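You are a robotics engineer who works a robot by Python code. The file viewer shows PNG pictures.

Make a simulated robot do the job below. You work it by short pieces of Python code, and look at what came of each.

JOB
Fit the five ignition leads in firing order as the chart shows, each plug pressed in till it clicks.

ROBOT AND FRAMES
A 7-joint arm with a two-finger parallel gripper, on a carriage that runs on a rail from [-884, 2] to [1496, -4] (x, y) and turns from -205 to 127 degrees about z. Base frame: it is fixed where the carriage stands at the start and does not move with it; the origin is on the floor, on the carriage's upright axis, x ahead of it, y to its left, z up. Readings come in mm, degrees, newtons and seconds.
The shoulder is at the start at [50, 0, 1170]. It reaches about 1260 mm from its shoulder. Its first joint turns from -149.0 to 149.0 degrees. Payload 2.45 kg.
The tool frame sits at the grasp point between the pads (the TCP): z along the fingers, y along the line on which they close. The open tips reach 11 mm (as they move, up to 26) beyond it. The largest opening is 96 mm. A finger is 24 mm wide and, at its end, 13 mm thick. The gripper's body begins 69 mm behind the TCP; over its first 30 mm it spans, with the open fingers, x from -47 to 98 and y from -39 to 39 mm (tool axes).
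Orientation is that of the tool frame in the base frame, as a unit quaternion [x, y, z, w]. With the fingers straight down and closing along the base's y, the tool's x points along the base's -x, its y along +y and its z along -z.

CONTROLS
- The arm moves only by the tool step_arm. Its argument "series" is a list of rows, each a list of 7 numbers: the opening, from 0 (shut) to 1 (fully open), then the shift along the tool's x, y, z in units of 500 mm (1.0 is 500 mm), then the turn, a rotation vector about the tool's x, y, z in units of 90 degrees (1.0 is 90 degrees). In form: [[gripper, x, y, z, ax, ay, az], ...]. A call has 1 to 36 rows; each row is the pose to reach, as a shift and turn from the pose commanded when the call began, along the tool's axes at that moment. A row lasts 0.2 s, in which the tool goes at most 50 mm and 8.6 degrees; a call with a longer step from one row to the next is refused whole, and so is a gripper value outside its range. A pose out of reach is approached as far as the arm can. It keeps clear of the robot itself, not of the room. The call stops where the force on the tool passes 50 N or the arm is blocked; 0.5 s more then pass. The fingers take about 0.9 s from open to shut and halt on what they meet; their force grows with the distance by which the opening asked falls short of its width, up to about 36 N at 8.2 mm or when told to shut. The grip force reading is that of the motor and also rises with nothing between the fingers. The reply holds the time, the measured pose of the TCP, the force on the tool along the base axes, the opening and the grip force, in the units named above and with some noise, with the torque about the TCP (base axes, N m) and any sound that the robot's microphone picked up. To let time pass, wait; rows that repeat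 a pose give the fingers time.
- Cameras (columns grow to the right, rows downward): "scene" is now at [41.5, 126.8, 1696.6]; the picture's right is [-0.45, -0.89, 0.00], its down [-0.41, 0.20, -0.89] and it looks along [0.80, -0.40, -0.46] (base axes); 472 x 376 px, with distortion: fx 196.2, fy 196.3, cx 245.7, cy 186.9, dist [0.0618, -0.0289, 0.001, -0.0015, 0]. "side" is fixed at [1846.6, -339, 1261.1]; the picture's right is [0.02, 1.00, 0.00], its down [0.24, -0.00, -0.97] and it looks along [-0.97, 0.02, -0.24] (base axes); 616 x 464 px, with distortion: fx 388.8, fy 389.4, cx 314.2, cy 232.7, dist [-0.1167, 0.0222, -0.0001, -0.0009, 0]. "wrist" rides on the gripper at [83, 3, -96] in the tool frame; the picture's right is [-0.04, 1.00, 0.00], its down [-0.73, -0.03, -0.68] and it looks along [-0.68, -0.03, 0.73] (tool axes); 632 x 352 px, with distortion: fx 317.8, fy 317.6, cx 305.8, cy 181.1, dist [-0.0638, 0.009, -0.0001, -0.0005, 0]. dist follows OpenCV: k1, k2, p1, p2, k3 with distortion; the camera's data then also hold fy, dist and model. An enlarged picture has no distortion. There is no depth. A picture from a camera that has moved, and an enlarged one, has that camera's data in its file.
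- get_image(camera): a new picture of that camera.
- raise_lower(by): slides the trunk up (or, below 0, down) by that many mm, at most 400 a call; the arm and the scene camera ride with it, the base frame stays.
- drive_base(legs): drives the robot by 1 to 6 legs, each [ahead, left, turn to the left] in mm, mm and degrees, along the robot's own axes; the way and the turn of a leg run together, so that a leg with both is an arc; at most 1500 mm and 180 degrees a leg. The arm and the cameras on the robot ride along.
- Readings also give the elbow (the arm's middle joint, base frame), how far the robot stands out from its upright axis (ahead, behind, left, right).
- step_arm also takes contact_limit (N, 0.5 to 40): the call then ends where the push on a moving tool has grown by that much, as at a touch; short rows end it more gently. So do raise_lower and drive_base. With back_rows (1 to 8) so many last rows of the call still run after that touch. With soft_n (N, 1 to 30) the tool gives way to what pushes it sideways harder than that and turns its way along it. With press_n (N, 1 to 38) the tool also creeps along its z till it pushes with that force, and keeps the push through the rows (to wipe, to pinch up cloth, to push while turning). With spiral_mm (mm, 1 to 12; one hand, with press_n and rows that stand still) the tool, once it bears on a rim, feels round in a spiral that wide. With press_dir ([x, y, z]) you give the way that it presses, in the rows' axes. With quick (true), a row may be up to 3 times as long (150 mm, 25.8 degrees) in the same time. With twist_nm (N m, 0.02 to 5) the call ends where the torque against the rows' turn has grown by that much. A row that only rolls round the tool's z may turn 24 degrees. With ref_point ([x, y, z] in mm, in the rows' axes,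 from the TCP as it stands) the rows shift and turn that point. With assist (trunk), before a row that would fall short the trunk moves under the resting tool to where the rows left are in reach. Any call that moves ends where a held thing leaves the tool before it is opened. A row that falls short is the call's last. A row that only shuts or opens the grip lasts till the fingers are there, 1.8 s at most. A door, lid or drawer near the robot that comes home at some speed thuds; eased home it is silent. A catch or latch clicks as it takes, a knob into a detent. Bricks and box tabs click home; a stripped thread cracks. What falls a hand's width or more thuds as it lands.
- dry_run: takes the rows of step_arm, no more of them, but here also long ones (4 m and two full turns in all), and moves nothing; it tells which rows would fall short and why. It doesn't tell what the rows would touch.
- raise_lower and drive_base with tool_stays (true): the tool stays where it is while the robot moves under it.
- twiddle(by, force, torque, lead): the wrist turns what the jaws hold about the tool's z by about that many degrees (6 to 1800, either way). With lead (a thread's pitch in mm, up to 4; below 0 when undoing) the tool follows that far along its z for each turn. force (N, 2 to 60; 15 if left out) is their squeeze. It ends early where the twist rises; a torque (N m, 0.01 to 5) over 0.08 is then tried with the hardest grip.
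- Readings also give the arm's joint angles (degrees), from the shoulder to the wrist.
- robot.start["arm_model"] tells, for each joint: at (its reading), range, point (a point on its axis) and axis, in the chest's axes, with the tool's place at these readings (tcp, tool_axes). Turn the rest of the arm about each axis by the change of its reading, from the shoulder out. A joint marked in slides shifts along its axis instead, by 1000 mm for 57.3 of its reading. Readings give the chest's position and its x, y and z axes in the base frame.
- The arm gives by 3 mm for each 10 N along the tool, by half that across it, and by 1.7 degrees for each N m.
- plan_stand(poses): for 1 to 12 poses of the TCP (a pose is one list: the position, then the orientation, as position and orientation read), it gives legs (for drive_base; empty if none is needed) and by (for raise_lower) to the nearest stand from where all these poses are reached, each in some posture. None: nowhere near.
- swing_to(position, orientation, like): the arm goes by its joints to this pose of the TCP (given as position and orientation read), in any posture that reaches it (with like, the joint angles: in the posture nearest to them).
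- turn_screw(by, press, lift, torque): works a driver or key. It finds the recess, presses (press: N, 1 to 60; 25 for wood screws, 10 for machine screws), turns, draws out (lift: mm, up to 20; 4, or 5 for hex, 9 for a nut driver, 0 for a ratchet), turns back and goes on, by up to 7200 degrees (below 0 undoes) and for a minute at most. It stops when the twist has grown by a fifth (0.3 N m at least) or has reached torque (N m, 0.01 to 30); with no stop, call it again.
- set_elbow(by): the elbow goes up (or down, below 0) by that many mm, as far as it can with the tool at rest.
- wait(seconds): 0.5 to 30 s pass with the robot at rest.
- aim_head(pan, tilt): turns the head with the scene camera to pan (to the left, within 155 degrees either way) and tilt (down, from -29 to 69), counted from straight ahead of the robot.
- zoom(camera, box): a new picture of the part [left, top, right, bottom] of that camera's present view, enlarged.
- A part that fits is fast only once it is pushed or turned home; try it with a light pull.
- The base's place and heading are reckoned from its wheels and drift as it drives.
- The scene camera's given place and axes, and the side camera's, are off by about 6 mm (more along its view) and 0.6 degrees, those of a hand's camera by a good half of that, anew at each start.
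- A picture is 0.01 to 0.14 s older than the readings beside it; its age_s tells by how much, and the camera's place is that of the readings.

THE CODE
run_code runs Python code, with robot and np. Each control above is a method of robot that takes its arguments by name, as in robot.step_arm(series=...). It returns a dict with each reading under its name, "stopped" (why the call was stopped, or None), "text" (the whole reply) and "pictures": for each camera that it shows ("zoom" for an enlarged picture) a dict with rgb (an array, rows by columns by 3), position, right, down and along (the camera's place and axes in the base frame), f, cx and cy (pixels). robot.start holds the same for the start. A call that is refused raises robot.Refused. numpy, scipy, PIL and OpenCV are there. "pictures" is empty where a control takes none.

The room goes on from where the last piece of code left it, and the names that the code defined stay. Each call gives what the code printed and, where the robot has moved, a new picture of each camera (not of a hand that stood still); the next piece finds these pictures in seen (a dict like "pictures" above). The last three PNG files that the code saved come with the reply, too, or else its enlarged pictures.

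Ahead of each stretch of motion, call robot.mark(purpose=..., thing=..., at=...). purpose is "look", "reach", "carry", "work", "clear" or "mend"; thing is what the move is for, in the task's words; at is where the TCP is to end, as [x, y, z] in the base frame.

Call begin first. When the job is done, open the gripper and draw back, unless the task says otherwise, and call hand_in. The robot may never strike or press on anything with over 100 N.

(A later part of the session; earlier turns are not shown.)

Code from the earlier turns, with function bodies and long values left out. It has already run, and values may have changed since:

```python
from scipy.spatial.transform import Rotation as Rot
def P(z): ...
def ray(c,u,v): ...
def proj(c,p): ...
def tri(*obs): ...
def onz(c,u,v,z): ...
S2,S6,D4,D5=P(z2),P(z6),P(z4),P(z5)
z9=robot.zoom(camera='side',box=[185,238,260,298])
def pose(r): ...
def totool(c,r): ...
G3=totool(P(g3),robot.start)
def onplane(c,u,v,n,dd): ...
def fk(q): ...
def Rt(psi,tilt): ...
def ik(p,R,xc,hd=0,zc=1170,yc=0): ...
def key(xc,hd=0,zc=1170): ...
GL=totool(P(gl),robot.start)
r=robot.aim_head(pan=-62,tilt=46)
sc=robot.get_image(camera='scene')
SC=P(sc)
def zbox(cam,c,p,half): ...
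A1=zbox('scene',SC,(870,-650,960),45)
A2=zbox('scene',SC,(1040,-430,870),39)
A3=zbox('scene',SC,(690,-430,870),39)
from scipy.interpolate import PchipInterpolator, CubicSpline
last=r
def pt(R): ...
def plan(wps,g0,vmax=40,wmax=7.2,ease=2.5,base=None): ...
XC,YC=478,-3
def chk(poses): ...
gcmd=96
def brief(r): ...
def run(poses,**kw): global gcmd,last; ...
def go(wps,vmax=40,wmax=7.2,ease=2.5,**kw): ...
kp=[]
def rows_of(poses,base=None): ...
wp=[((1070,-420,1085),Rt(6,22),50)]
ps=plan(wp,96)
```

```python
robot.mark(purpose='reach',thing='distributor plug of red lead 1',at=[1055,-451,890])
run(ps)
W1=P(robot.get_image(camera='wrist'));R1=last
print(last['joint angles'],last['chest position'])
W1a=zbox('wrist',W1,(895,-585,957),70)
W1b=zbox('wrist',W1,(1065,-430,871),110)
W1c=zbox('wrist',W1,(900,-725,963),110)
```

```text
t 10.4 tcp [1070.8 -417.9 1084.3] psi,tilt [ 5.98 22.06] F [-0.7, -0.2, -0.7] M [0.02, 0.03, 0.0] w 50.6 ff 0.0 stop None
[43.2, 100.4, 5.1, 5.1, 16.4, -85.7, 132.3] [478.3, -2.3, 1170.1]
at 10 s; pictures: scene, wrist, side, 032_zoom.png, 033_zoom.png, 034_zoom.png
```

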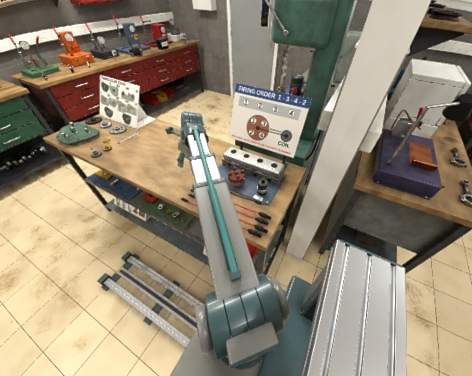

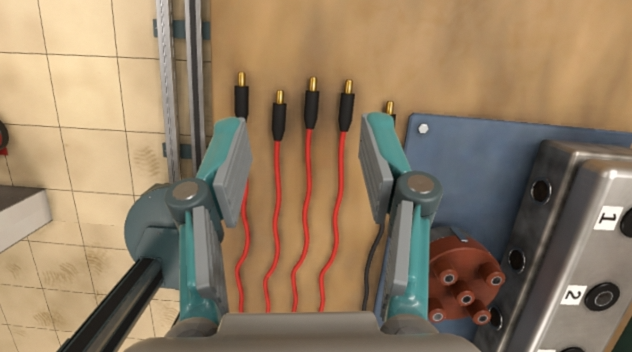

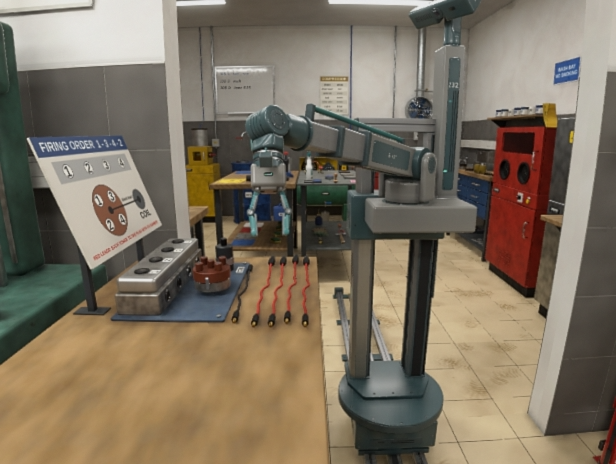

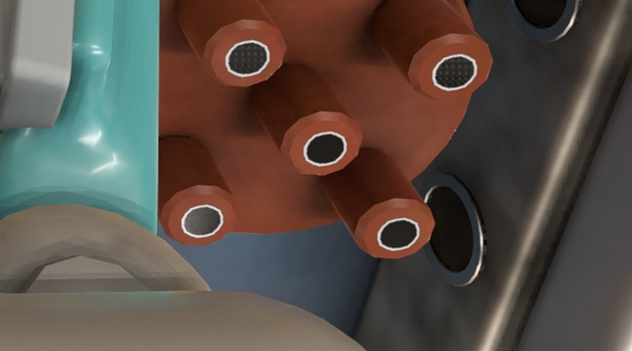

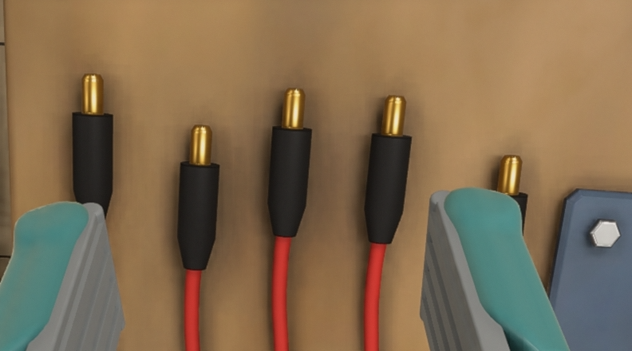

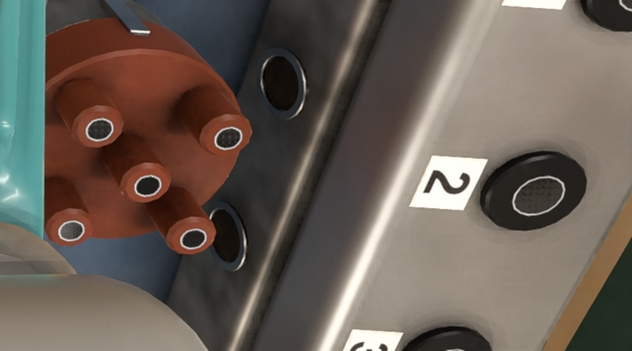

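```python
from scipy.optimize import least_squares
D9=P(z9)
OBS=[] # (kind, cam, reading, name, u, v, sigma_px)
def add(kind,c,rd,d,sig=1.0):
    for n,(u,v) in d.items(): OBS.append((kind,c,rd,n,u,v,sig))
add('wrist',W1a,R1,dict(t2=(248,59),t1=(455,73),tc=(325,148),t4=(202,221),t3=(398,233)),1.2)
add('wrist',W1c,R1,dict(p2=(539,196)))
add('wrist',W1b,R1,dict(bolt2=(605,234),r4t=(93,76),r3t=(202,127),r2t=(294,90),r1t=(395,98),kt=(511,157)),1.5)
add('side',D9,None,dict(t1=(127,191),t3=(166,146),tc=(220,167),t2=(276,190),t4=(308,144),bolt1=(482,188)),1.2)
add('side',D4,None,dict(p1=(171,190),p2=(225,148),p3=(270,111),p4=(310,80),coil=(482,72),bolt2=(462,353)))
add('side',D5,None,dict(kt=(112,394),r1t=(213,413),r2t=(301,412),r3t=(382,394),r4t=(477,410)),2)
add('scene',A1,None,dict(p1=(166,108),p2=(234,131),p3=(305,155),p4=(380,181),coil=(323,256),t1=(173,192),t2=(149,219),tc=(181,213),t3=(214,208),t4=(189,236),bolt2=(39,248)))
add('scene',A2,None,dict(kt=(241,121),r1t=(195,145),r2t=(168,169),r3t=(157,200),r4t=(112,223),bolt2=(287,102)),1.5)
add('scene',A3,None,dict(bolt1=(295,96)))
add('scene0',S6,None,dict(p1=(180,29),p2=(234,68),p3=(294,111),p4=(361,160),coil=(241,194),tc=(130,114),t1=(135,97),t2=(94,108),t3=(167,122),t4=(125,134),bolt1=(222,334)))
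KINDS=['wrist','side','scene','scene0'];CORR={k:np.zeros(6) for k in KINDS}
def corr(kind,c,x=None):
    x=CORR[kind] if x is None else x
    B=np.column_stack([c['right'],c['down'],c['along']]).astype(float)
    U,_,Vt=np.linalg.svd(B);B=U@Vt
    B2=B@Rot.from_rotvec(x[3:],degrees=True).as_matrix()
    d={k:v for k,v in c.items()};d['position']=np.array(c['position'])+B@x[:3]
    d['right'],d['down'],d['along']=B2.T
    return d
PTS={}
PADOBS=[] # (cam in tool frame, sign, corner name, u, v, width)
for c,sg,uvs in [(G3,1,[(224,48),(203,141),(275,302),(315,209)]),(GL,-1,[(358,55),(389,144),(316,308),(268,225)])]:
    for i,uv in enumerate(uvs): PADOBS.append((c,sg,i,*uv))
def ba(verbose=True):
    names=sorted(set(o[3] for o in OBS))
    for n in names:
        if n not in PTS: PTS[n]=tri(*[(corr(o[0],o[1]),o[4],o[5]) for o in OBS if o[3]==n])[0]
    rds=[]
    for o in OBS:
        if o[2] is not None and not any(o[2] is q for q in rds): rds.append(o[2])
    nk=len(KINDS)*6;npt=len(names)*3
    def f(x,show=False):
        C={k:x[6*i:6*i+6] for i,k in enumerate(KINDS)};Pt={n:x[nk+3*i:nk+3*i+3] for i,n in enumerate(names)}
        E=x[nk+npt:nk+npt+6*len(rds)].reshape(-1,6);pad=x[-3:]
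        res=[]
        for kind,c,rd,n,u,v,s in OBS:
            xx=C[kind]
            if rd is not None: xx=xx+E[[rd is q for q in rds].index(True)]
            e=(proj(corr(kind,c,xx),Pt[n])-[u,v]);res+=list(e/s)
            if show and np.abs(e/s).max()>2: print('  big',kind,n,e)
        for c,sg,i,u,v in PADOBS:
            q=[(pad[0] if i in(0,3) else -pad[0]),sg*48.15,pad[1] if i<2 else pad[2]]
            res+=list((proj(corr('wrist',c,C['wrist']),q)-[u,v])/5.)
        res+=[(pad[0]-11.5)/1,(pad[1]-10.5)/1]
        res+=list(C['wrist']/[3,3,3,.35,.35,.35])+list(C['side']/[6,6,9,.6,.6,.6])+list(C['scene']/[6,6,9,.6,.6,.6])+list(C['scene0']/[7,7,10,.6,.6,.6])
        res+=list((E/[.4,.4,.4,.06,.06,.06]).ravel())
        tz=[Pt[n][2] for n in('t1','t2','t3','t4','tc')];res+=list((np.array(tz)-np.mean(tz))/0.3)
        pz=[Pt[n][2] for n in('p1','p2','p3','p4')];res+=list((np.array(pz)-np.mean(pz))/0.3)
        res+=list((Pt['p1']-2*Pt['p2']+Pt['p3'])/0.3)+list((Pt['p2']-2*Pt['p3']+Pt['p4'])/0.3)
        res+=[(Pt['bolt1'][2]-Pt['bolt2'][2])/0.4]
        return np.array(res)
    x0=np.r_[np.concatenate([CORR[k] for k in KINDS]),np.concatenate([PTS[n] for n in names]),np.zeros(6*len(rds)),[11.5,10.5,-35]]
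    s=least_squares(f,x0,loss='soft_l1',f_scale=2);x=s.x;f(x,True)
    sd=np.sqrt(np.diag(np.linalg.pinv(s.jac.T@s.jac)))
    for i,k in enumerate(KINDS): CORR[k]=x[6*i:6*i+6];print(k,CORR[k],'+-',sd[6*i:6*i+6])
    for i,n in enumerate(names):
        PTS[n]=x[nk+3*i:nk+3*i+3]
        if verbose:print(n,PTS[n],'+-',sd[nk+3*i:nk+3*i+3])
    print('pad',x[-3:],'cost',s.cost)
ba()
c=corr('wrist',W1b)
for uv in [(395,96),(391,135),(372,135),(411,137),(386,205),(377,243),(291,129),(283,237)]: print(uv,onz(c,*uv,PTS['r1t'][2]))
```

```text
wrist [ 0.05 -0.66  2.5   0.16 -0.27  0.14] +- [0.71 1.04 1.18 0.28 0.27 0.2 ]
side [ 1.17  4.65 -6.06 -0.44 -0.04  0.08] +- [3.45 2.91 5.28 0.13 0.22 0.25]
scene [-0.51  4.03  6.93 -0.24  0.39 -0.34] +- [4.71 4.5  5.45 0.26 0.25 0.2 ]
scene0 [ 0.1   7.22  2.94  0.05  0.22 -0.28] +- [5.31 6.01 7.68 0.24 0.23 0.29]
bolt1 [ 679.87 -539.08  866.11] +- [2.83 1.96 2.8 ]
bolt2 [1051.54 -540.65  866.1 ] +- [1.54 1.41 2.79]
coil [ 734.45 -589.71  961.14] +- [2.64 1.9  2.51]
kt [1077.3  -501.68  861.19] +- [1.51 1.31 2.87]
p1 [ 997.22 -731.65  954.06] +- [1.94 2.31 2.68]
p2 [ 908.93 -731.41  954.08] +- [2.08 2.31 2.67]
p3 [ 820.6  -731.11  954.1 ] +- [2.37 2.37 2.67]
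p4 [ 732.23 -730.75  954.11] +- [2.76 2.49 2.68]
r1t [1095.51 -455.95  861.19] +- [1.46 1.21 2.83]
r2t [1096.11 -418.77  861.83] +- [1.43 1.19 2.81]
r3t [1080.8  -385.38  861.65] +- [1.41 1.23 2.8 ]
r4t [1096.36 -344.79  861.94] +- [1.41 1.32 2.77]
t1 [ 919.71 -615.48  946.15] +- [1.86 1.67 2.48]
t2 [ 919.94 -566.23  946.21] +- [1.79 1.41 2.46]
t3 [ 870.46 -615.27  945.96] +- [2.14 1.72 2.49]
t4 [ 870.71 -565.89  946.23] +- [2.09 1.48 2.46]
tc [ 895.53 -590.58  946.25] +- [1.96 1.56 2.47]
pad [ 11.24   9.87 -32.52] cost 15.98322808333237
(395, 96) [1096.29 -455.95  861.19]
(391, 135) [1082.42 -456.    861.19]
(372, 135) [1081.97 -448.95  861.19]
(411, 137) [1082.18 -463.49  861.19]
(386, 205) [1056.52 -456.9   861.19]
(377, 243) [1041.69 -454.98  861.19]
(291, 129) [1082.2  -418.68  861.19]
(283, 237) [1041.61 -418.38  861.19]
at 10 s; pictures: none, as the robot has not moved
```

```python
ZT=25.;TAB=854.
def grasp_pose(face,psi,back=17.5,tilt=52,clear=1.0):
    R=Rt(psi,tilt);h=np.array([np.cos(np.radians(psi)),np.sin(np.radians(psi)),0])
    c=np.array([face[0],face[1],TAB+clear])-back*h
    return c-R@np.array([-11.5,0,ZT]),R
gp,gR=grasp_pose((1082.4,-456.1),0);print(gp)
robot.mark(purpose='reach',thing='distributor plug of red lead 1',at=[float(v) for v in gp])
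go([(gp+[0,0,45],gR,26)])
W2=P(robot.get_image(camera='wrist'));R2=last
W2a=zbox('wrist',W2,(1070,-456,861),130)
SD=P(robot.get_image(camera='side'))
D2a=zbox('side',SD,(1070,-456,900),60)
```

```text
[1052.28 -456.1   879.45]
n 7 min [ 43.42  78.96 585.56  17.53 -84.08 105.91] max [ 52.45  99.64 633.22  50.54 -53.59 131.87]
t 12.8 tcp [1050.9 -456.5  926.6] psi,tilt [ 0.   51.85] F [-0.2, 0.1, -0.1] M [0.01, 0.01, 0.03] w 25.6 ff 0.0 stop None
at 13 s; pictures: scene, wrist, side, 038_zoom.png, 040_zoom.png
```

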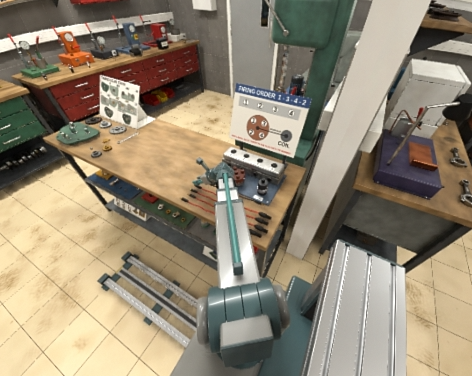

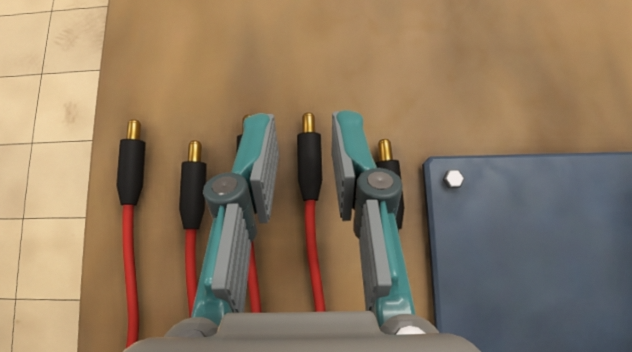

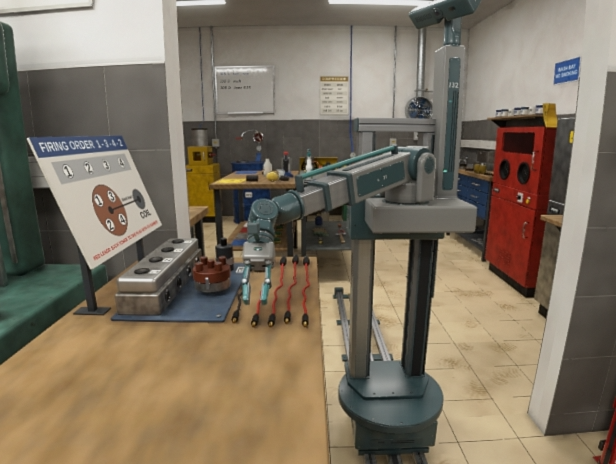

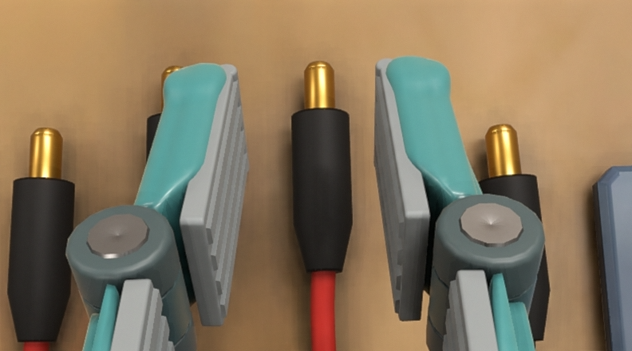

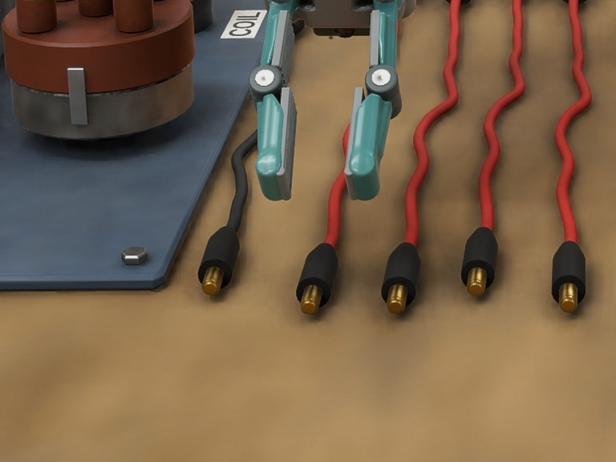

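```python
W2b=zbox('wrist',W2,PTS['bolt2'],60)
W2c=zbox('wrist',W2,PTS['r4t']+[-20,-20,0],90)
print(proj(corr('wrist',W2b),PTS['bolt2']))
for n in('r1t','r3t','kt'):print(n,proj(corr('wrist',W2a),PTS[n]))
for n in('r4t','r3t'):print(n,proj(corr('wrist',W2c),PTS[n]))
T=totool(corr('wrist',W2a),R2)
for uv,s in [((379,62),1),((375,163),1),((236,68),-1),((250,170),-1)]: print(onplane(T,*uv,[0,1,0],s*12.8))
cs=corr('side',D2a)
for uv,uw in [((346,196),(250,170)),((290,197),(375,163)),((349,161),(236,68)),((286,160),(379,62))]:
    p=tri((cs,*uv),(corr('wrist',W2a),*uw));pp,RR=pose(R2);print(RR.T@(p[0]-pp),p[1])
```

```text
[329.41 183.97]
r1t [315.91  84.56]
r3t [ 44.81 148.68]
kt [497.68 146.24]
r4t [223.98  84.3 ]
r3t [436.48 157.55]
[ 3.95 12.8  38.22]
[-27.82  12.8   46.6 ]
[ 15.7  -12.8   18.17]
[ -6.99 -12.8   19.08]
[-13.96 -13.92  28.02] [0.15 0.15]
[-13.78  11.19  28.48] [0.41 0.41]
[ 11.57 -15.52  24.77] [1.76 1.76]
[12.08 10.81 24.12] [1. 1.]
at 13 s; pictures: 042_zoom.png, 043_zoom.png
```

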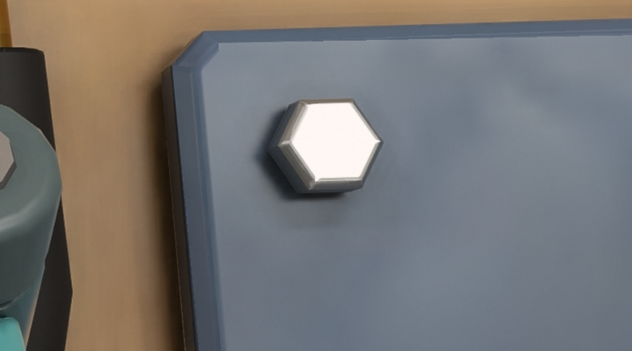

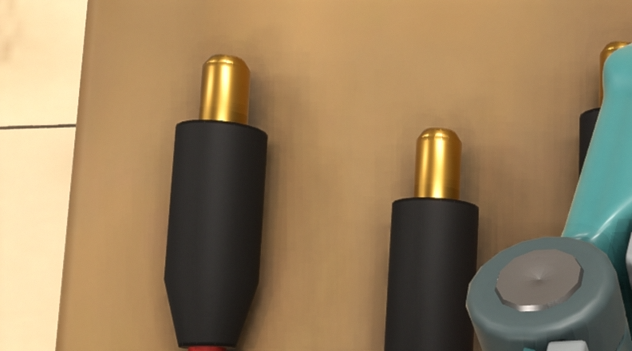

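```python
add('wrist',W2b,R2,dict(bolt2=(334,141)),1.5)
add('wrist',W2a,R2,dict(r1t=(319,62),kt=(499,125),r3t=(44,128)),1.5)
add('wrist',W2c,R2,dict(r4t=(226,56),r3t=(439,129)),2)
ba()
for W in (W1b,):
    c=corr('wrist',W)
    for uv in [(395,96),(391,135),(372,135),(411,137),(386,205),(377,243)]: print(uv,onz(c,*uv,PTS['r1t'][2]))
c=corr('wrist',W2a)
for uv in [(319,61),(320,111),(291,112),(349,112),(324,228),(322,270),(304,90),(335,90)]: print(uv,onz(c,*uv,PTS['r1t'][2]))
print(totool(W1,R1)['position'],totool(W2,R2)['position'],totool(W1,R1)['along'],totool(W2,R2)['along'])
```

```text
wrist [-0.56  1.91  0.14  0.72 -0.01  0.04] +- [0.59 1.02 1.13 0.25 0.2  0.19]
side [-0.56  2.06 -3.19 -0.46 -0.03  0.12] +- [3.4  2.52 4.37 0.13 0.22 0.22]
scene [-2.79  2.25 13.85 -0.09  0.28 -0.33] +- [4.73 4.2  5.06 0.23 0.24 0.18]
scene0 [ 0.08  5.19 12.78  0.14  0.19 -0.32] +- [5.28 5.68 7.36 0.23 0.23 0.27]
bolt1 [ 685.69 -538.98  870.79] +- [2.44 1.66 1.64]
bolt2 [1054.52 -540.78  870.82] +- [1.26 0.94 1.59]
coil [ 739.79 -589.17  965.07] +- [2.3  1.63 1.64]
kt [1080.4  -501.94  866.3 ] +- [1.27 0.8  1.65]
p1 [1000.85 -730.    958.36] +- [1.76 1.81 1.68]
p2 [ 913.17 -729.76  958.37] +- [1.84 1.82 1.67]
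p3 [ 825.45 -729.46  958.38] +- [2.07 1.92 1.68]
p4 [ 737.7  -729.08  958.36] +- [2.39 2.09 1.7 ]
r1t [1098.6  -456.82  866.5 ] +- [1.25 0.7  1.59]
r2t [1098.7  -419.68  866.6 ] +- [1.25 0.79 1.71]
r3t [1083.57 -386.55  866.59] +- [1.18 0.76 1.51]
r4t [1098.94 -346.36  866.61] +- [1.2  0.89 1.47]
t1 [ 923.67 -614.81  950.32] +- [1.65 1.27 1.5 ]
t2 [ 923.84 -565.94  950.36] +- [1.6  1.08 1.48]
t3 [ 875.17 -614.46  950.09] +- [1.87 1.36 1.51]
t4 [ 875.4  -565.51  950.34] +- [1.82 1.18 1.49]
tc [ 899.83 -590.03  950.4 ] +- [1.73 1.22 1.49]
pad [ 11.25   8.49 -35.02] cost 24.93129507008472
(395, 96) [1098.31 -456.33  866.5 ]
(391, 135) [1084.54 -456.4   866.5 ]
(372, 135) [1084.07 -449.4   866.5 ]
(411, 137) [1084.32 -463.85  866.5 ]
(386, 205) [1058.85 -457.35  866.5 ]
(377, 243) [1044.16 -455.47  866.5 ]
(319, 61) [1099.74 -457.23  866.5 ]
(320, 111) [1086.32 -457.1   866.5 ]
(291, 112) [1086.32 -449.72  866.5 ]
(349, 112) [1085.79 -464.46  866.5 ]
(324, 228) [1056.1  -457.23  866.5 ]
(322, 270) [1045.67 -456.43  866.5 ]
(304, 90) [1092.06 -453.17  866.5 ]
(335, 90) [1091.77 -461.1   866.5 ]
[ 82.45   3.26 -98.66] [ 83.26   3.36 -96.82] [-0.68 -0.03  0.73] [-0.68 -0.03  0.74]
at 13 s; pictures: none, as the robot has not moved
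```

```python
ims=[robot.get_image(camera='wrist') for i in range(8)]
print(ims[0].keys(),ims[0]['text'])
for i in ims: print(P(i)['position'],np.array(P(i)['along'])*100,i.get('position'))
print(W2['position'],W2a['position'],W2b['position'],W2c['position'],R2['pictures']['wrist']['position'] if R2['pictures'] else None, seen['wrist']['position'])
p,R=pose(R2);print(p+R@[83,3,-96])
p,R=pose(R1);print(p+R@[83,3,-96],W1['position'],W1a['position'])
```

```text
dict_keys(['stopped', 'text', 'taken', 'pictures']) taken
[1026.2 -459.3 1051.9] [ 16.04   2.27 -98.68] None
[1026.2 -459.3 1051.9] [ 16.04   2.27 -98.68] None
[1026.2 -459.3 1051.9] [ 16.04   2.27 -98.68] None
[1026.2 -459.3 1051.9] [ 16.04   2.27 -98.68] None
[1026.2 -459.3 1051.9] [ 16.04   2.27 -98.68] None
[1026.2 -459.3 1051.9] [ 16.04   2.27 -98.68] None
[1026.2 -459.3 1051.9] [ 16.04   2.27 -98.68] None
[1026.2 -459.3 1051.9] [ 16.04   2.27 -98.68] None
[1026.2 -459.3 1051.9] [1026.2 -459.3 1051.9] [1026.2 -459.3 1051.9] [1026.2 -459.3 1051.9] None [1026.2 -459.3 1051.9]
[1026.68 -458.94 1051.19]
[1111.78 -416.87 1204.44] [1110.3 -417.3 1206.7] [1110.3 -417.3 1206.7]
at 13 s; pictures: none, as the robot has not moved
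```

```python
def camR(c):
    B=np.column_stack([c['right'],c['down'],c['along']]).astype(float);U,_,Vt=np.linalg.svd(B);return U@Vt
MS=[(robot.start['pictures']['wrist'],robot.start),(W1,R1),(W2,R2)]
mR=Rot.from_matrix([pose(r_)[1].T@camR(c) for c,r_ in MS]).mean().as_matrix()
mp=np.array([83.3,3.6,-97.6])
def cpose(c):
    R=camR(c)@mR.T;return np.array(c['position'])-R@mp,R
def cur():
    global WC
    WC=P(robot.get_image(camera='wrist'));return cpose(WC)
def ttool(c):
    d=dict(c);d['position']=mp.copy();d['right'],d['down'],d['along']=mR.T;return d
PADOBS=[(ttool(c),sg,i,u,v) for c,sg,i,u,v in PADOBS]
ba(False)
print({k:PTS[k] for k in('r1t','t1','p1')})
T=corr('wrist',ttool(W2a))
for uv,x in [((379,62),11.3),((375,163),-11.3),((236,68),11.3),((250,170),-11.3)]: print(onplane(T,*uv,[1,0,0],x))
def brief(r):
    p,R=cur();print('t',r['t'],'tcp',p,'(read',np.array(r['position']),') psi,tilt',np.array(pt(R)),'F',r['force'],'M',r['moment'],'w',r['width'],'ff',r['finger_force'],'stop',r['stopped'])
    for l in r['text'].split('\n'):
        if not l.startswith(('t:','position','orientation','force:','moment','width','finger_force','joint','elbow','trunk','robot x','stands','chest','head')): print('   ',l)
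def run(poses,**kw):
    global last,gcmd
    for i in range(0,len(poses),36):
        last=robot.step_arm(series=rows_of(poses[i:i+36],cur()),**kw);gcmd=poses[min(i+35,len(poses)-1)][2]
        brief(last)
        if last['stopped']:break
    return last
def go(wps,vmax=40,wmax=7.2,ease=2.5,**kw):
    ps=plan(wps,gcmd,vmax,wmax,ease,base=cur());chk(ps);return run(ps,**kw)
c=corr('wrist',W2a);face=onz(c,320,112,PTS['r1t'][2]);print(face,onz(c,324,228,PTS['r1t'][2]),cur()[0])
```

```text
wrist [ 0.51  1.48 -0.65  0.62  0.    0.03] +- [0.59 0.97 1.09 0.24 0.2  0.19]
side [-0.93  1.44 -3.99 -0.46 -0.07  0.13] +- [3.4  2.5  4.36 0.13 0.22 0.22]
scene [-2.43  1.61 13.39 -0.05  0.3  -0.36] +- [4.7  4.17 4.94 0.23 0.24 0.18]
scene0 [ 0.66  4.77 12.18  0.16  0.2  -0.37] +- [5.28 5.63 7.23 0.23 0.23 0.28]
pad [ 11.23   8.88 -34.43] cost 22.470778971192296
{'r1t': array([1098.69, -457.94,  867.04]), 't1': array([ 923.77, -616.12,  951.02]), 'p1': array([1001.04, -731.37,  959.12])}
[11.3  13.45 24.02]
[-11.3   13.    23.22]
[ 11.3  -12.81  23.73]
[-11.3  -12.32  22.27]
[1086.06 -458.22  867.04] [1056.09 -458.36  867.04] [1051.69 -456.23  926.13]
at 13 s; pictures: none, as the robot has not moved
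```

```python
ZT=24.3;TAB=859.7
def line(p0,p1,R,g,step):
    n=max(1,int(np.ceil(np.linalg.norm(np.array(p1)-p0)/step)));return [(p0+(np.array(p1)-p0)*(i+1)/n,R,g) for i in range(n)]
gp,gR=grasp_pose((1086.1,-458.1),0,clear=0);print(gp)
ps=plan([(gp+[0,0,22],gR,26),(gp+[0,0,4],gR,26)],26,vmax=6,ease=1,base=cur())+line(gp+[0,0,4],gp+[0,0,-3],gR,26,0.7)
run(ps,contact_limit=2.5)
print(cur()[0]-gp)
W3a=zbox('wrist',WC,(1075,-458,867),110)
D3a=zbox('side',SD,(1070,-456,880),52)
```

```text
[1056.53 -458.1   883.72]
t 16.2 tcp [1056.2  -457.96  885.23] (read [1055.2 -459.2  885.1] ) psi,tilt [-0.16 51.94] F [0.1, -0.5, 0.4] M [0.03, 0.01, 0.0] w 25.9 ff 0.1 stop stopped in row 14: the force on the tool changed by as much as was asked; the commanded pose now lies on the row's line, as far along as the tool got
    stopped in row 14: the force on the tool changed by as much as was asked; the commanded pose now lies on the row's line, as far along as the tool got
[-0.33  0.14  1.51]
at 16 s; pictures: scene, wrist, side, 058_zoom.png, 059_zoom.png
```

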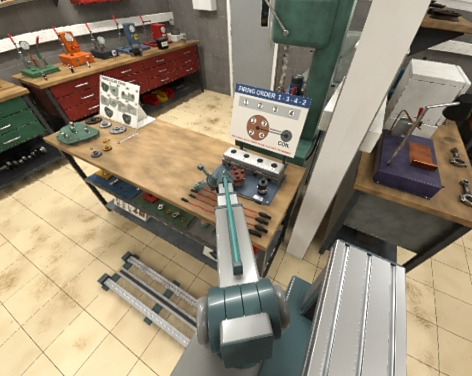

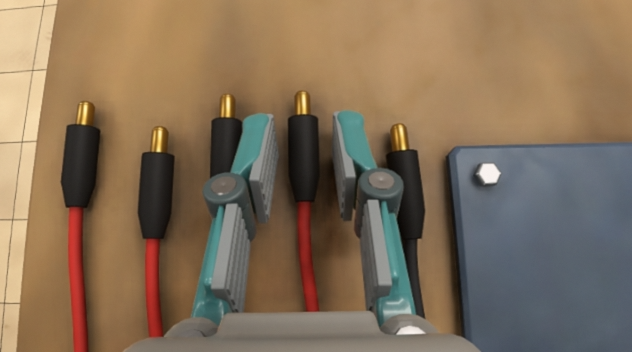

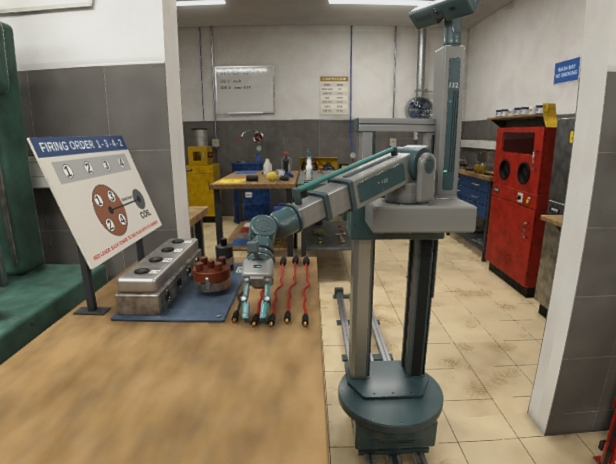

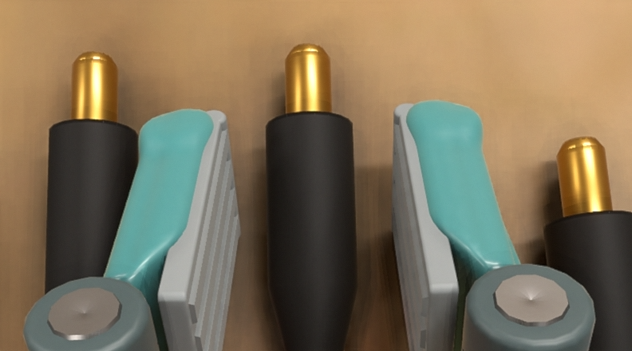

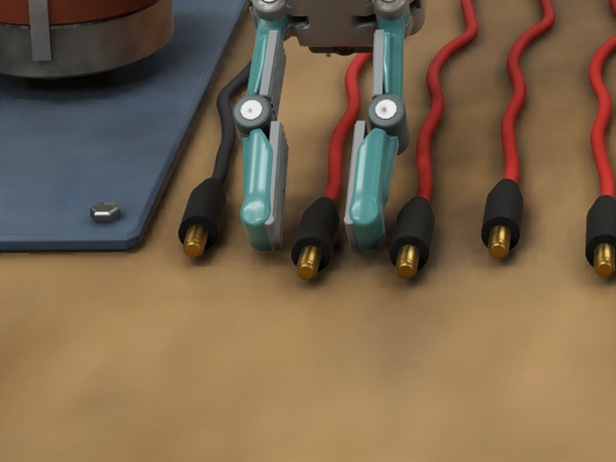

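```python
add('wrist',W3a,last,dict(r1t=(308,45),r2t=(95,53),kt=(582,138)),2)
p,R=cur();ZTOUCH=p[2]
run([(p+[0,0,0.6],R,0)]*2)
W4a=zbox('wrist',WC,(1075,-458,867),110)
D4a=zbox('side',SD,(1070,-456,880),52)
```

```text
t 17.2 tcp [1056.76 -459.23  886.5 ] (read [1055.6 -459.1  886.3] ) psi,tilt [-0.06 51.88] F [-0.1, -0.4, -0.5] M [-0.04, -0.01, 0.02] w 13.9 ff 35.9 stop None
at 17 s; pictures: scene, wrist, side, 065_zoom.png, 066_zoom.png
```

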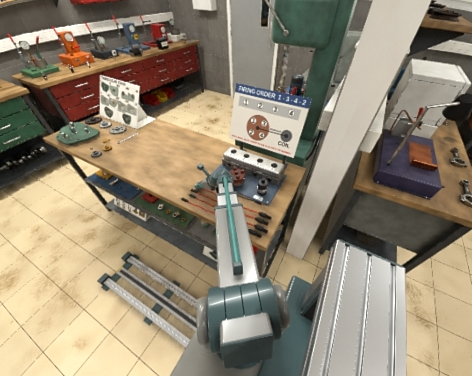

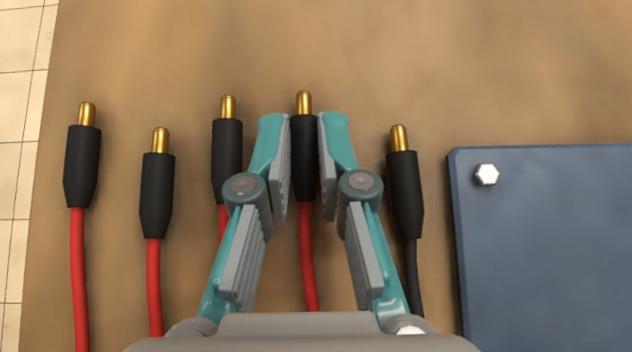

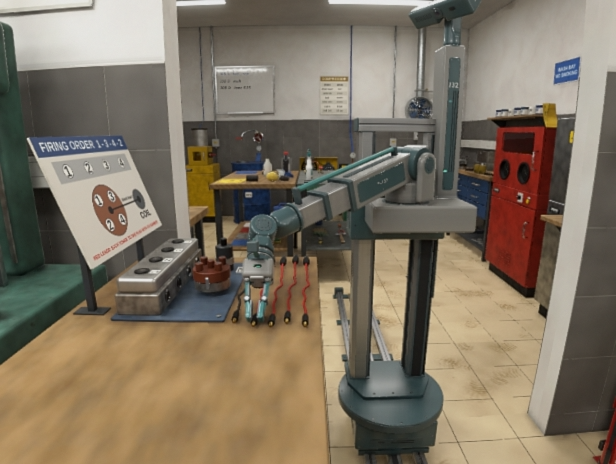

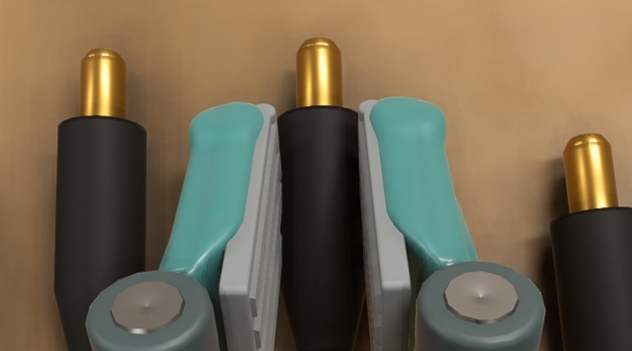

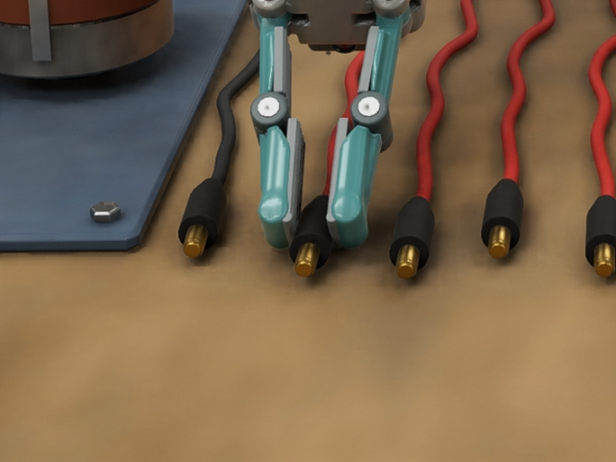

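```python
def cur():
    global WC
    WC=P(robot.get_image(camera='wrist'));p,R=cpose(WC);p2,R2_=pose(last)
    return (p+p2)/2,Rot.from_matrix([R,R2_]).mean().as_matrix()
p,R=cur();print(p)
c=corr('wrist',ttool(W4a));a_t=R.T@np.array([1,0,0.]);up_t=R.T@np.array([0,0,1.])
h=867.6-p[2]
tip_t=onplane(c,319,39,up_t,h);face_t=onplane(c,320,108,up_t,h);print(tip_t,face_t,a_t)
cs=corr('side',D4a);q=tri((cs,304,268),(corr('wrist',W4a),319,39));print(q,R.T@(q[0]-p))
def tcp(tip,R,tt=None): return np.array(tip,float)-R@(tip_t if tt is None else tt)
t1=PTS['t1'];tip0=p+R@tip_t
Ra,Rb,Rc=Rt(3,46),Rt(50,3),Rt(90,-38)
wps=[(tcp(tip0+[-6,-3,40],Ra),Ra,0),(tcp((990,-560,985),Rb),Rb,0),(tcp(t1+[0,0,20],Rc),Rc,0)]
robot.mark(purpose='carry',thing='distributor plug of red lead 1 to tower 1',at=[float(v) for v in tcp(t1-[0,0,14],Rc)])
go(wps,vmax=30,wmax=6.5)
W5a=zbox('wrist',WC,t1+[0,0,15],110)
D5a=zbox('side',SD,t1+[0,0,20],52)
D5b=zbox('side',SD,(850,-550,950),110)
```

```text
[1056.18 -459.17  886.4 ]
[11.73  0.35 45.51] [ 4.01  0.21 35.64] [ 0.62 -0.    0.79]
(array([1099.44, -459.25,  868.23]), array([0.46, 0.46])) [12.34 -0.01 45.27]
n 23 min [ 49.57  76.25 598.47 -26.63 -96.79  46.7 ] max [ 53.94  96.02 733.33  51.23 -52.03 111.09]
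t 22.3 tcp [ 922.63 -599.26 1012.33] (read [ 922.6 -599.2 1011.9] ) psi,tilt [ 90.04 -37.69] F [0.2, -0.1, -0.5] M [0.03, -0.05, 0.03] w 13.9 ff 35.9 stop None
at 23 s; pictures: scene, wrist, side, 073_zoom.png, 074_zoom.png, 075_zoom.png
```

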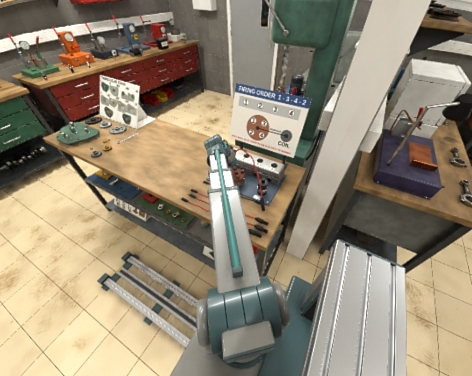

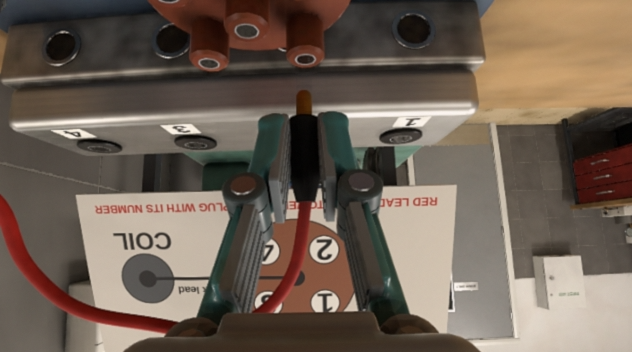

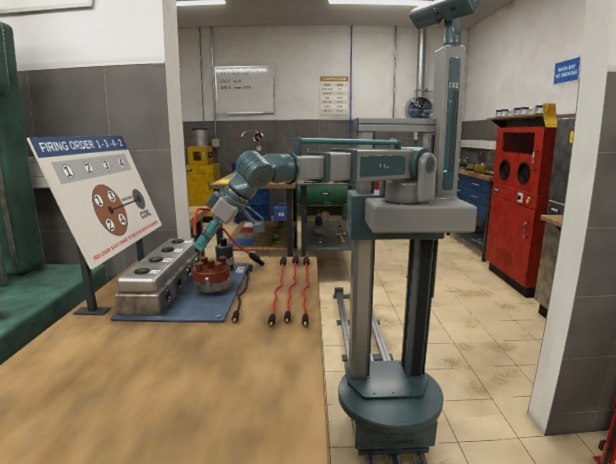

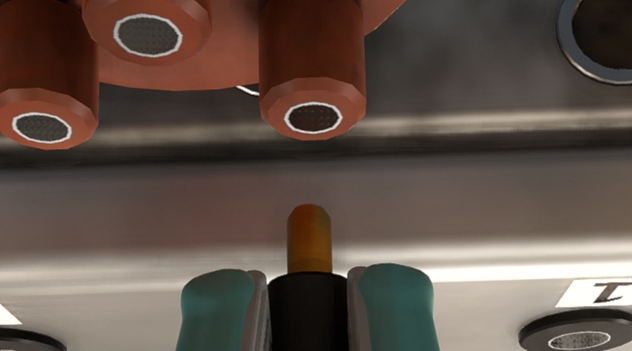

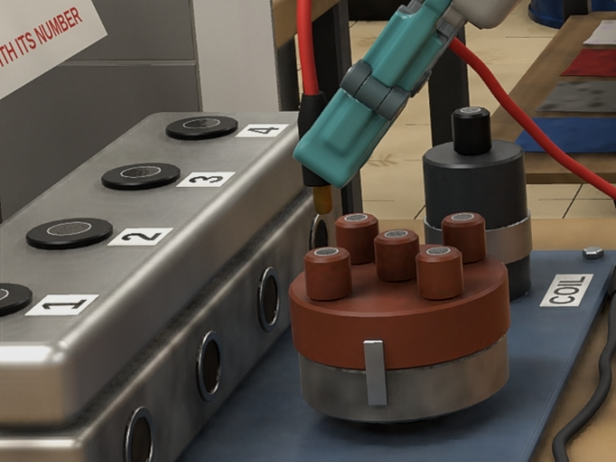

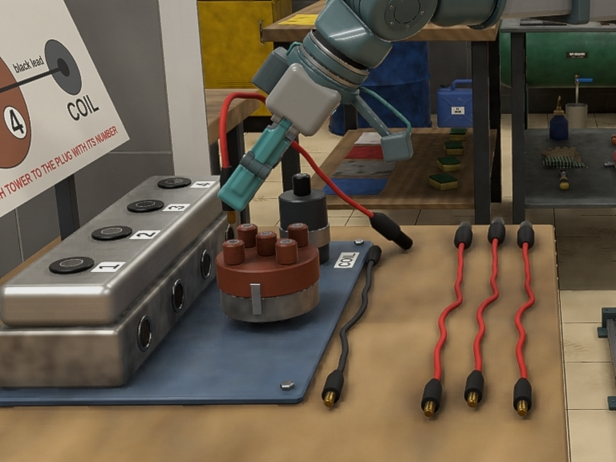

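```python
R5=last
W5b=zbox('wrist',WC,PTS['p1'],60)
W5c=zbox('wrist',WC,(PTS['p3']+PTS['p4'])/2,80)
cw,cs=corr('wrist',W5a),corr('side',D5a)
hole=tri((cw,313,118),(cs,327,252));tip=tri((cw,309,206),(cs,323,211));rear=tri((corr('wrist',WC),305,201),(cs,312,94))
print(hole,tip,rear,tip[0]-hole[0],PTS['t1'])
p,R=cur();print(R.T@(tip[0]-p),tip_t)
print(proj(corr('wrist',W5b),PTS['p1']),proj(corr('wrist',W5c),PTS['p3']),proj(corr('wrist',W5c),PTS['p4']))
W5d=zbox('wrist',WC,PTS['tc']+[0,-10,0],75)
```

```text
(array([ 924.29, -615.98,  952.36]), array([1.3, 1.3])) (array([ 923.11, -616.19,  969.97]), array([0.39, 0.39])) (array([ 922.52, -616.97, 1023.05]), array([0.9, 0.9])) [-1.18 -0.2  17.61] [ 923.77 -616.12  951.02]
[12.52  0.59 43.88] [11.73  0.35 45.51]
[305.91 186.57] [514.77 180.08] [135.51 191.36]
at 23 s; pictures: 077_zoom.png, 078_zoom.png, 080_zoom.png
```

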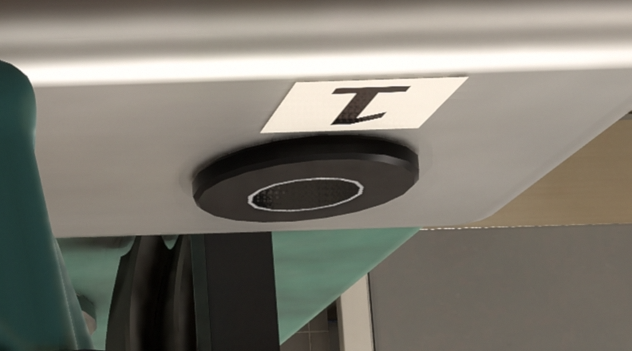

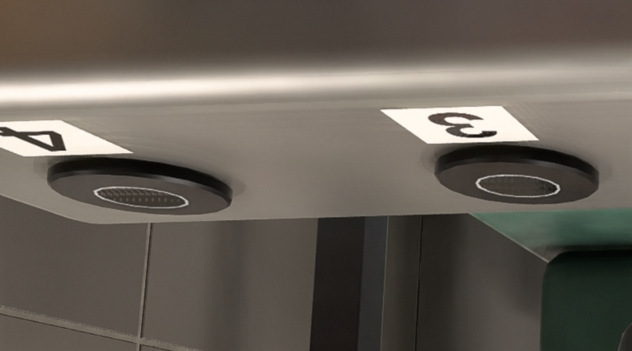

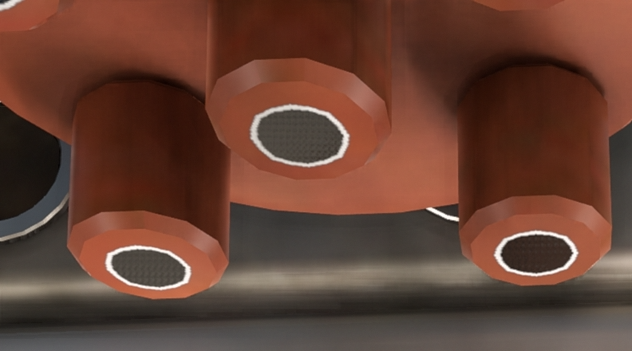

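```python
add('wrist',W5b,R5,dict(p1=(305,194)),2)
add('wrist',W5c,R5,dict(p3=(517,186),p4=(141,197)),2)
add('wrist',W5d,R5,dict(tc=(300,135),t3=(148,267),t1=(536,253)),2)
add('side',D5a,None,dict(t1=(327,252),t3=(356,217),tc=(396,234),t2=(438,251),t4=(462,216),coil=(470,110),p2=(70,229),p3=(141,172),p4=(202,124),bolt1=(594,250)),1.2)
p,R=cur();tip_t=np.array([12.3,0.5,44.6])
pA=p+[1.2,0.2,-14];pB=p+[1.2,0.2,-19-14-1]
robot.mark(purpose='work',thing='press distributor plug of lead 1 into tower 1',at=[float(v) for v in pB])
ps=plan([(p+[1.2,0.2,-8],R,0),(pA,R,0)],0,vmax=5,ease=1,base=(p,R))+line(pA,pB,R,0,1.5)
run(ps,contact_limit=14)
print(cur()[0]-p)
W6a=zbox('wrist',WC,t1+[0,0,15],110)
D6a=zbox('side',SD,t1+[0,0,20],52)
```

```text
t 26.8 tcp [ 923.66 -598.73  983.2 ] (read [ 923.8 -598.8  983.9] ) psi,tilt [ 90.12 -38.48] F [-2.2, -2.7, 9.3] M [-0.27, 0.07, -0.03] w 13.9 ff 36.4 stop None
[  1.02   0.54 -29.15]
at 27 s; pictures: scene, wrist, side, 086_zoom.png, 087_zoom.png
```

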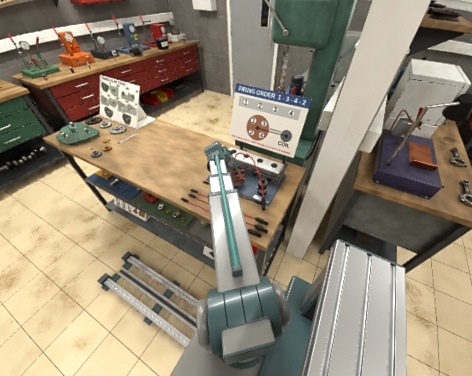

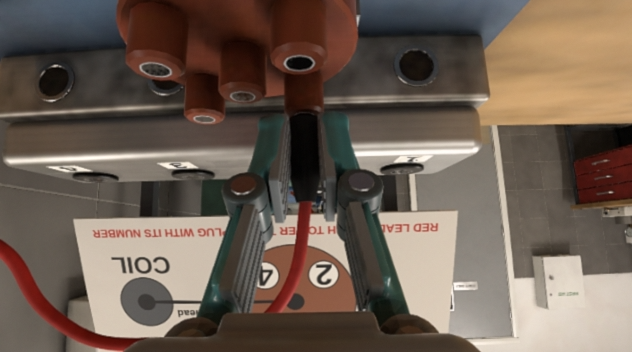

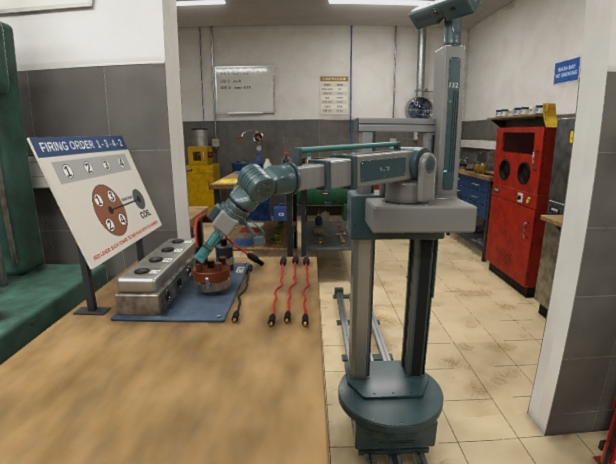

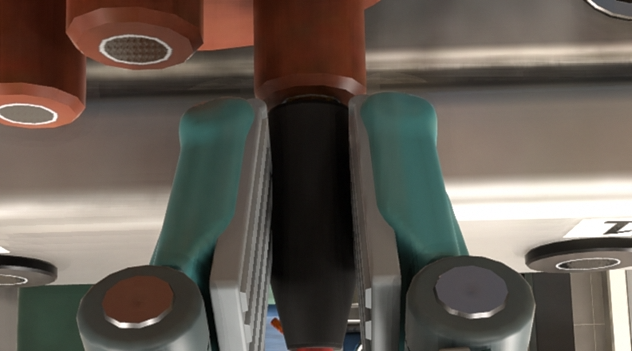

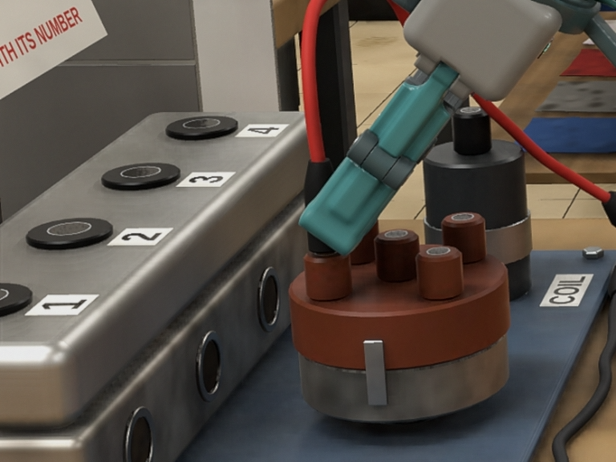

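```python
def press(n,rows=6,g=0,**kw):
    global last
    p,R=cur();d=R.T@np.array([0,0,-1.])
    last=robot.step_arm(series=[[g,0,0,0,0,0,0]]*rows,press_n=n,press_dir=[float(v) for v in d],**kw);brief(last);print('moved',cur()[0]-p)
press(22)
W6a=zbox('wrist',WC,t1+[0,0,15],110)
D6a=zbox('side',SD,t1+[0,0,20],52)
```

```text
t 28.1 tcp [ 923.26 -598.31  980.82] (read [ 923.6 -598.1  981.3] ) psi,tilt [ 90.22 -39.06] F [-1.7, -4.3, 22.4] M [-0.44, 0.12, -0.01] w 13.9 ff 35.7 stop None
    mean force: [-1.12, -4.28, 15.66]
    heard: snap
moved [-0.4   0.42 -2.38]
at 28 s; pictures: scene, wrist, side, 093_zoom.png, 094_zoom.png
```

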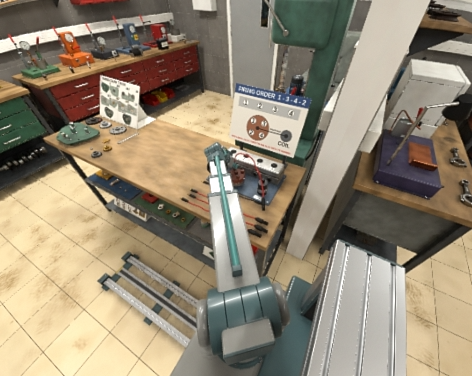

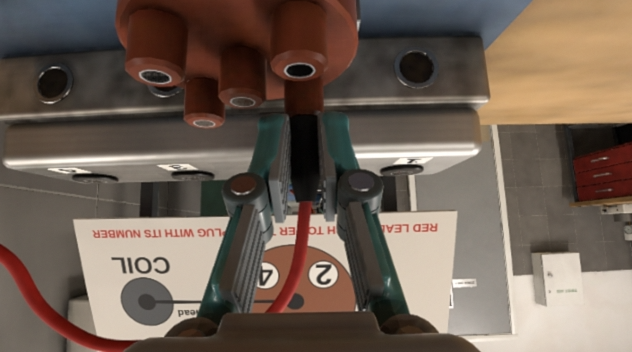

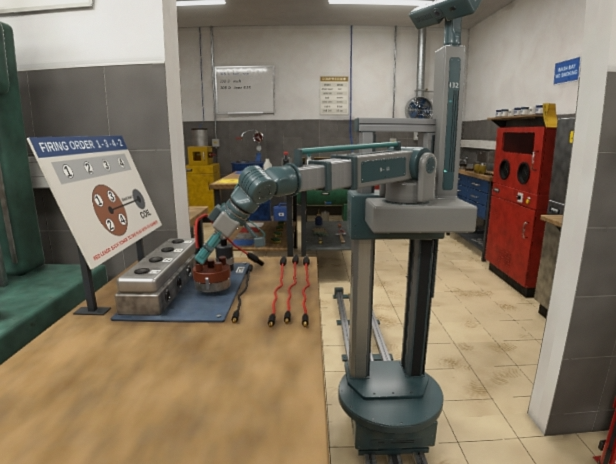

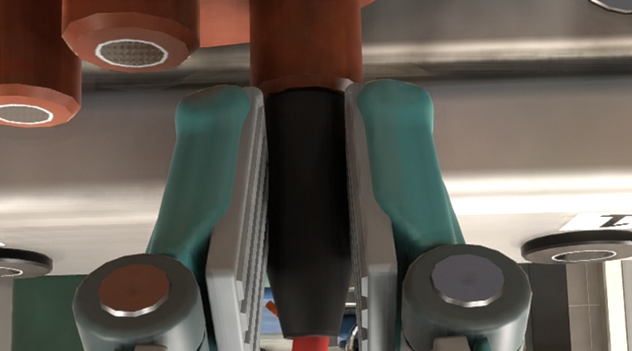

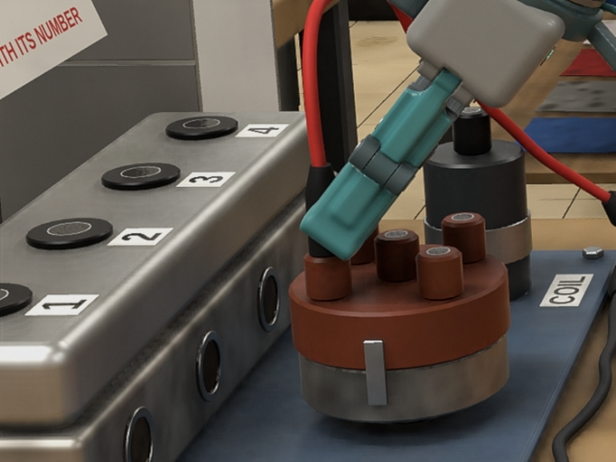

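```python
def rel(dw,n,g=0,hold=0,**kw):
    "shift the commanded pose by a world vector in n rows"
    global last,gcmd
    p,R=cur();d=R.T@np.array(dw,float)/500
    rows=[[g/96.]+[float(v) for v in d*(i+1)/n]+[0,0,0] for i in range(n)];rows+=[rows[-1]]*hold
    last=robot.step_arm(series=rows,**kw);gcmd=g;brief(last);print('moved',cur()[0]-p)
robot.mark(purpose='work',thing='light pull on the plug in tower 1',at=[923,-598,982])
rel([0,0,6.5],4)
```

```text
t 29.1 tcp [ 923.61 -598.69  981.45] (read [ 923.7 -598.4  981.5] ) psi,tilt [ 90.01 -38.52] F [-1.2, -3.7, 5.9] M [-0.32, 0.07, -0.05] w 13.9 ff 36.1 stop None
moved [ 0.35 -0.38  0.63]
at 29 s; pictures: scene, wrist, side
```

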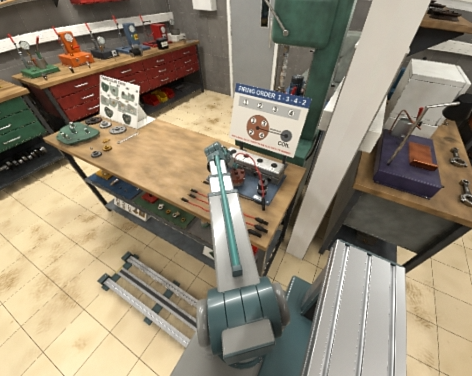

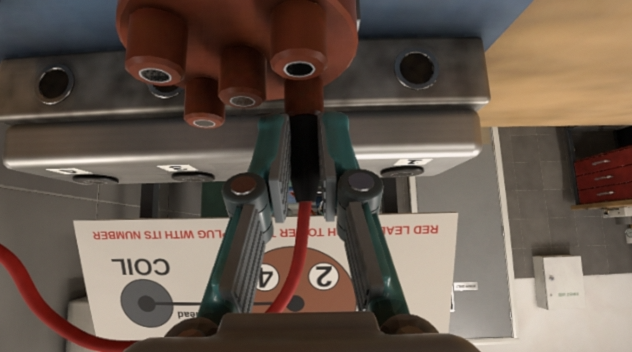

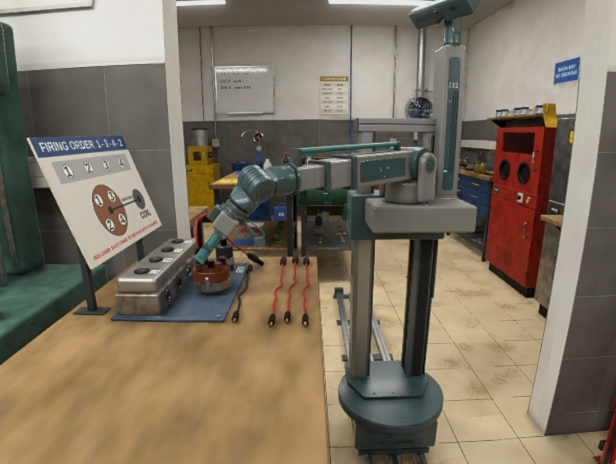

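```python
rel([-0.2,-0.6,4.0],3)
W6a=zbox('wrist',WC,t1+[0,0,15],110)
```

```text
t 29.9 tcp [ 923.43 -598.61  981.54] (read [ 923.  -597.7  981.8] ) psi,tilt [ 89.93 -37.82] F [-3.5, -1.6, -3.5] M [-0.03, 0.08, -0.04] w 13.9 ff 35.9 stop None
moved [-0.19  0.08  0.09]
at 30 s; pictures: scene, wrist, side, 105_zoom.png
```

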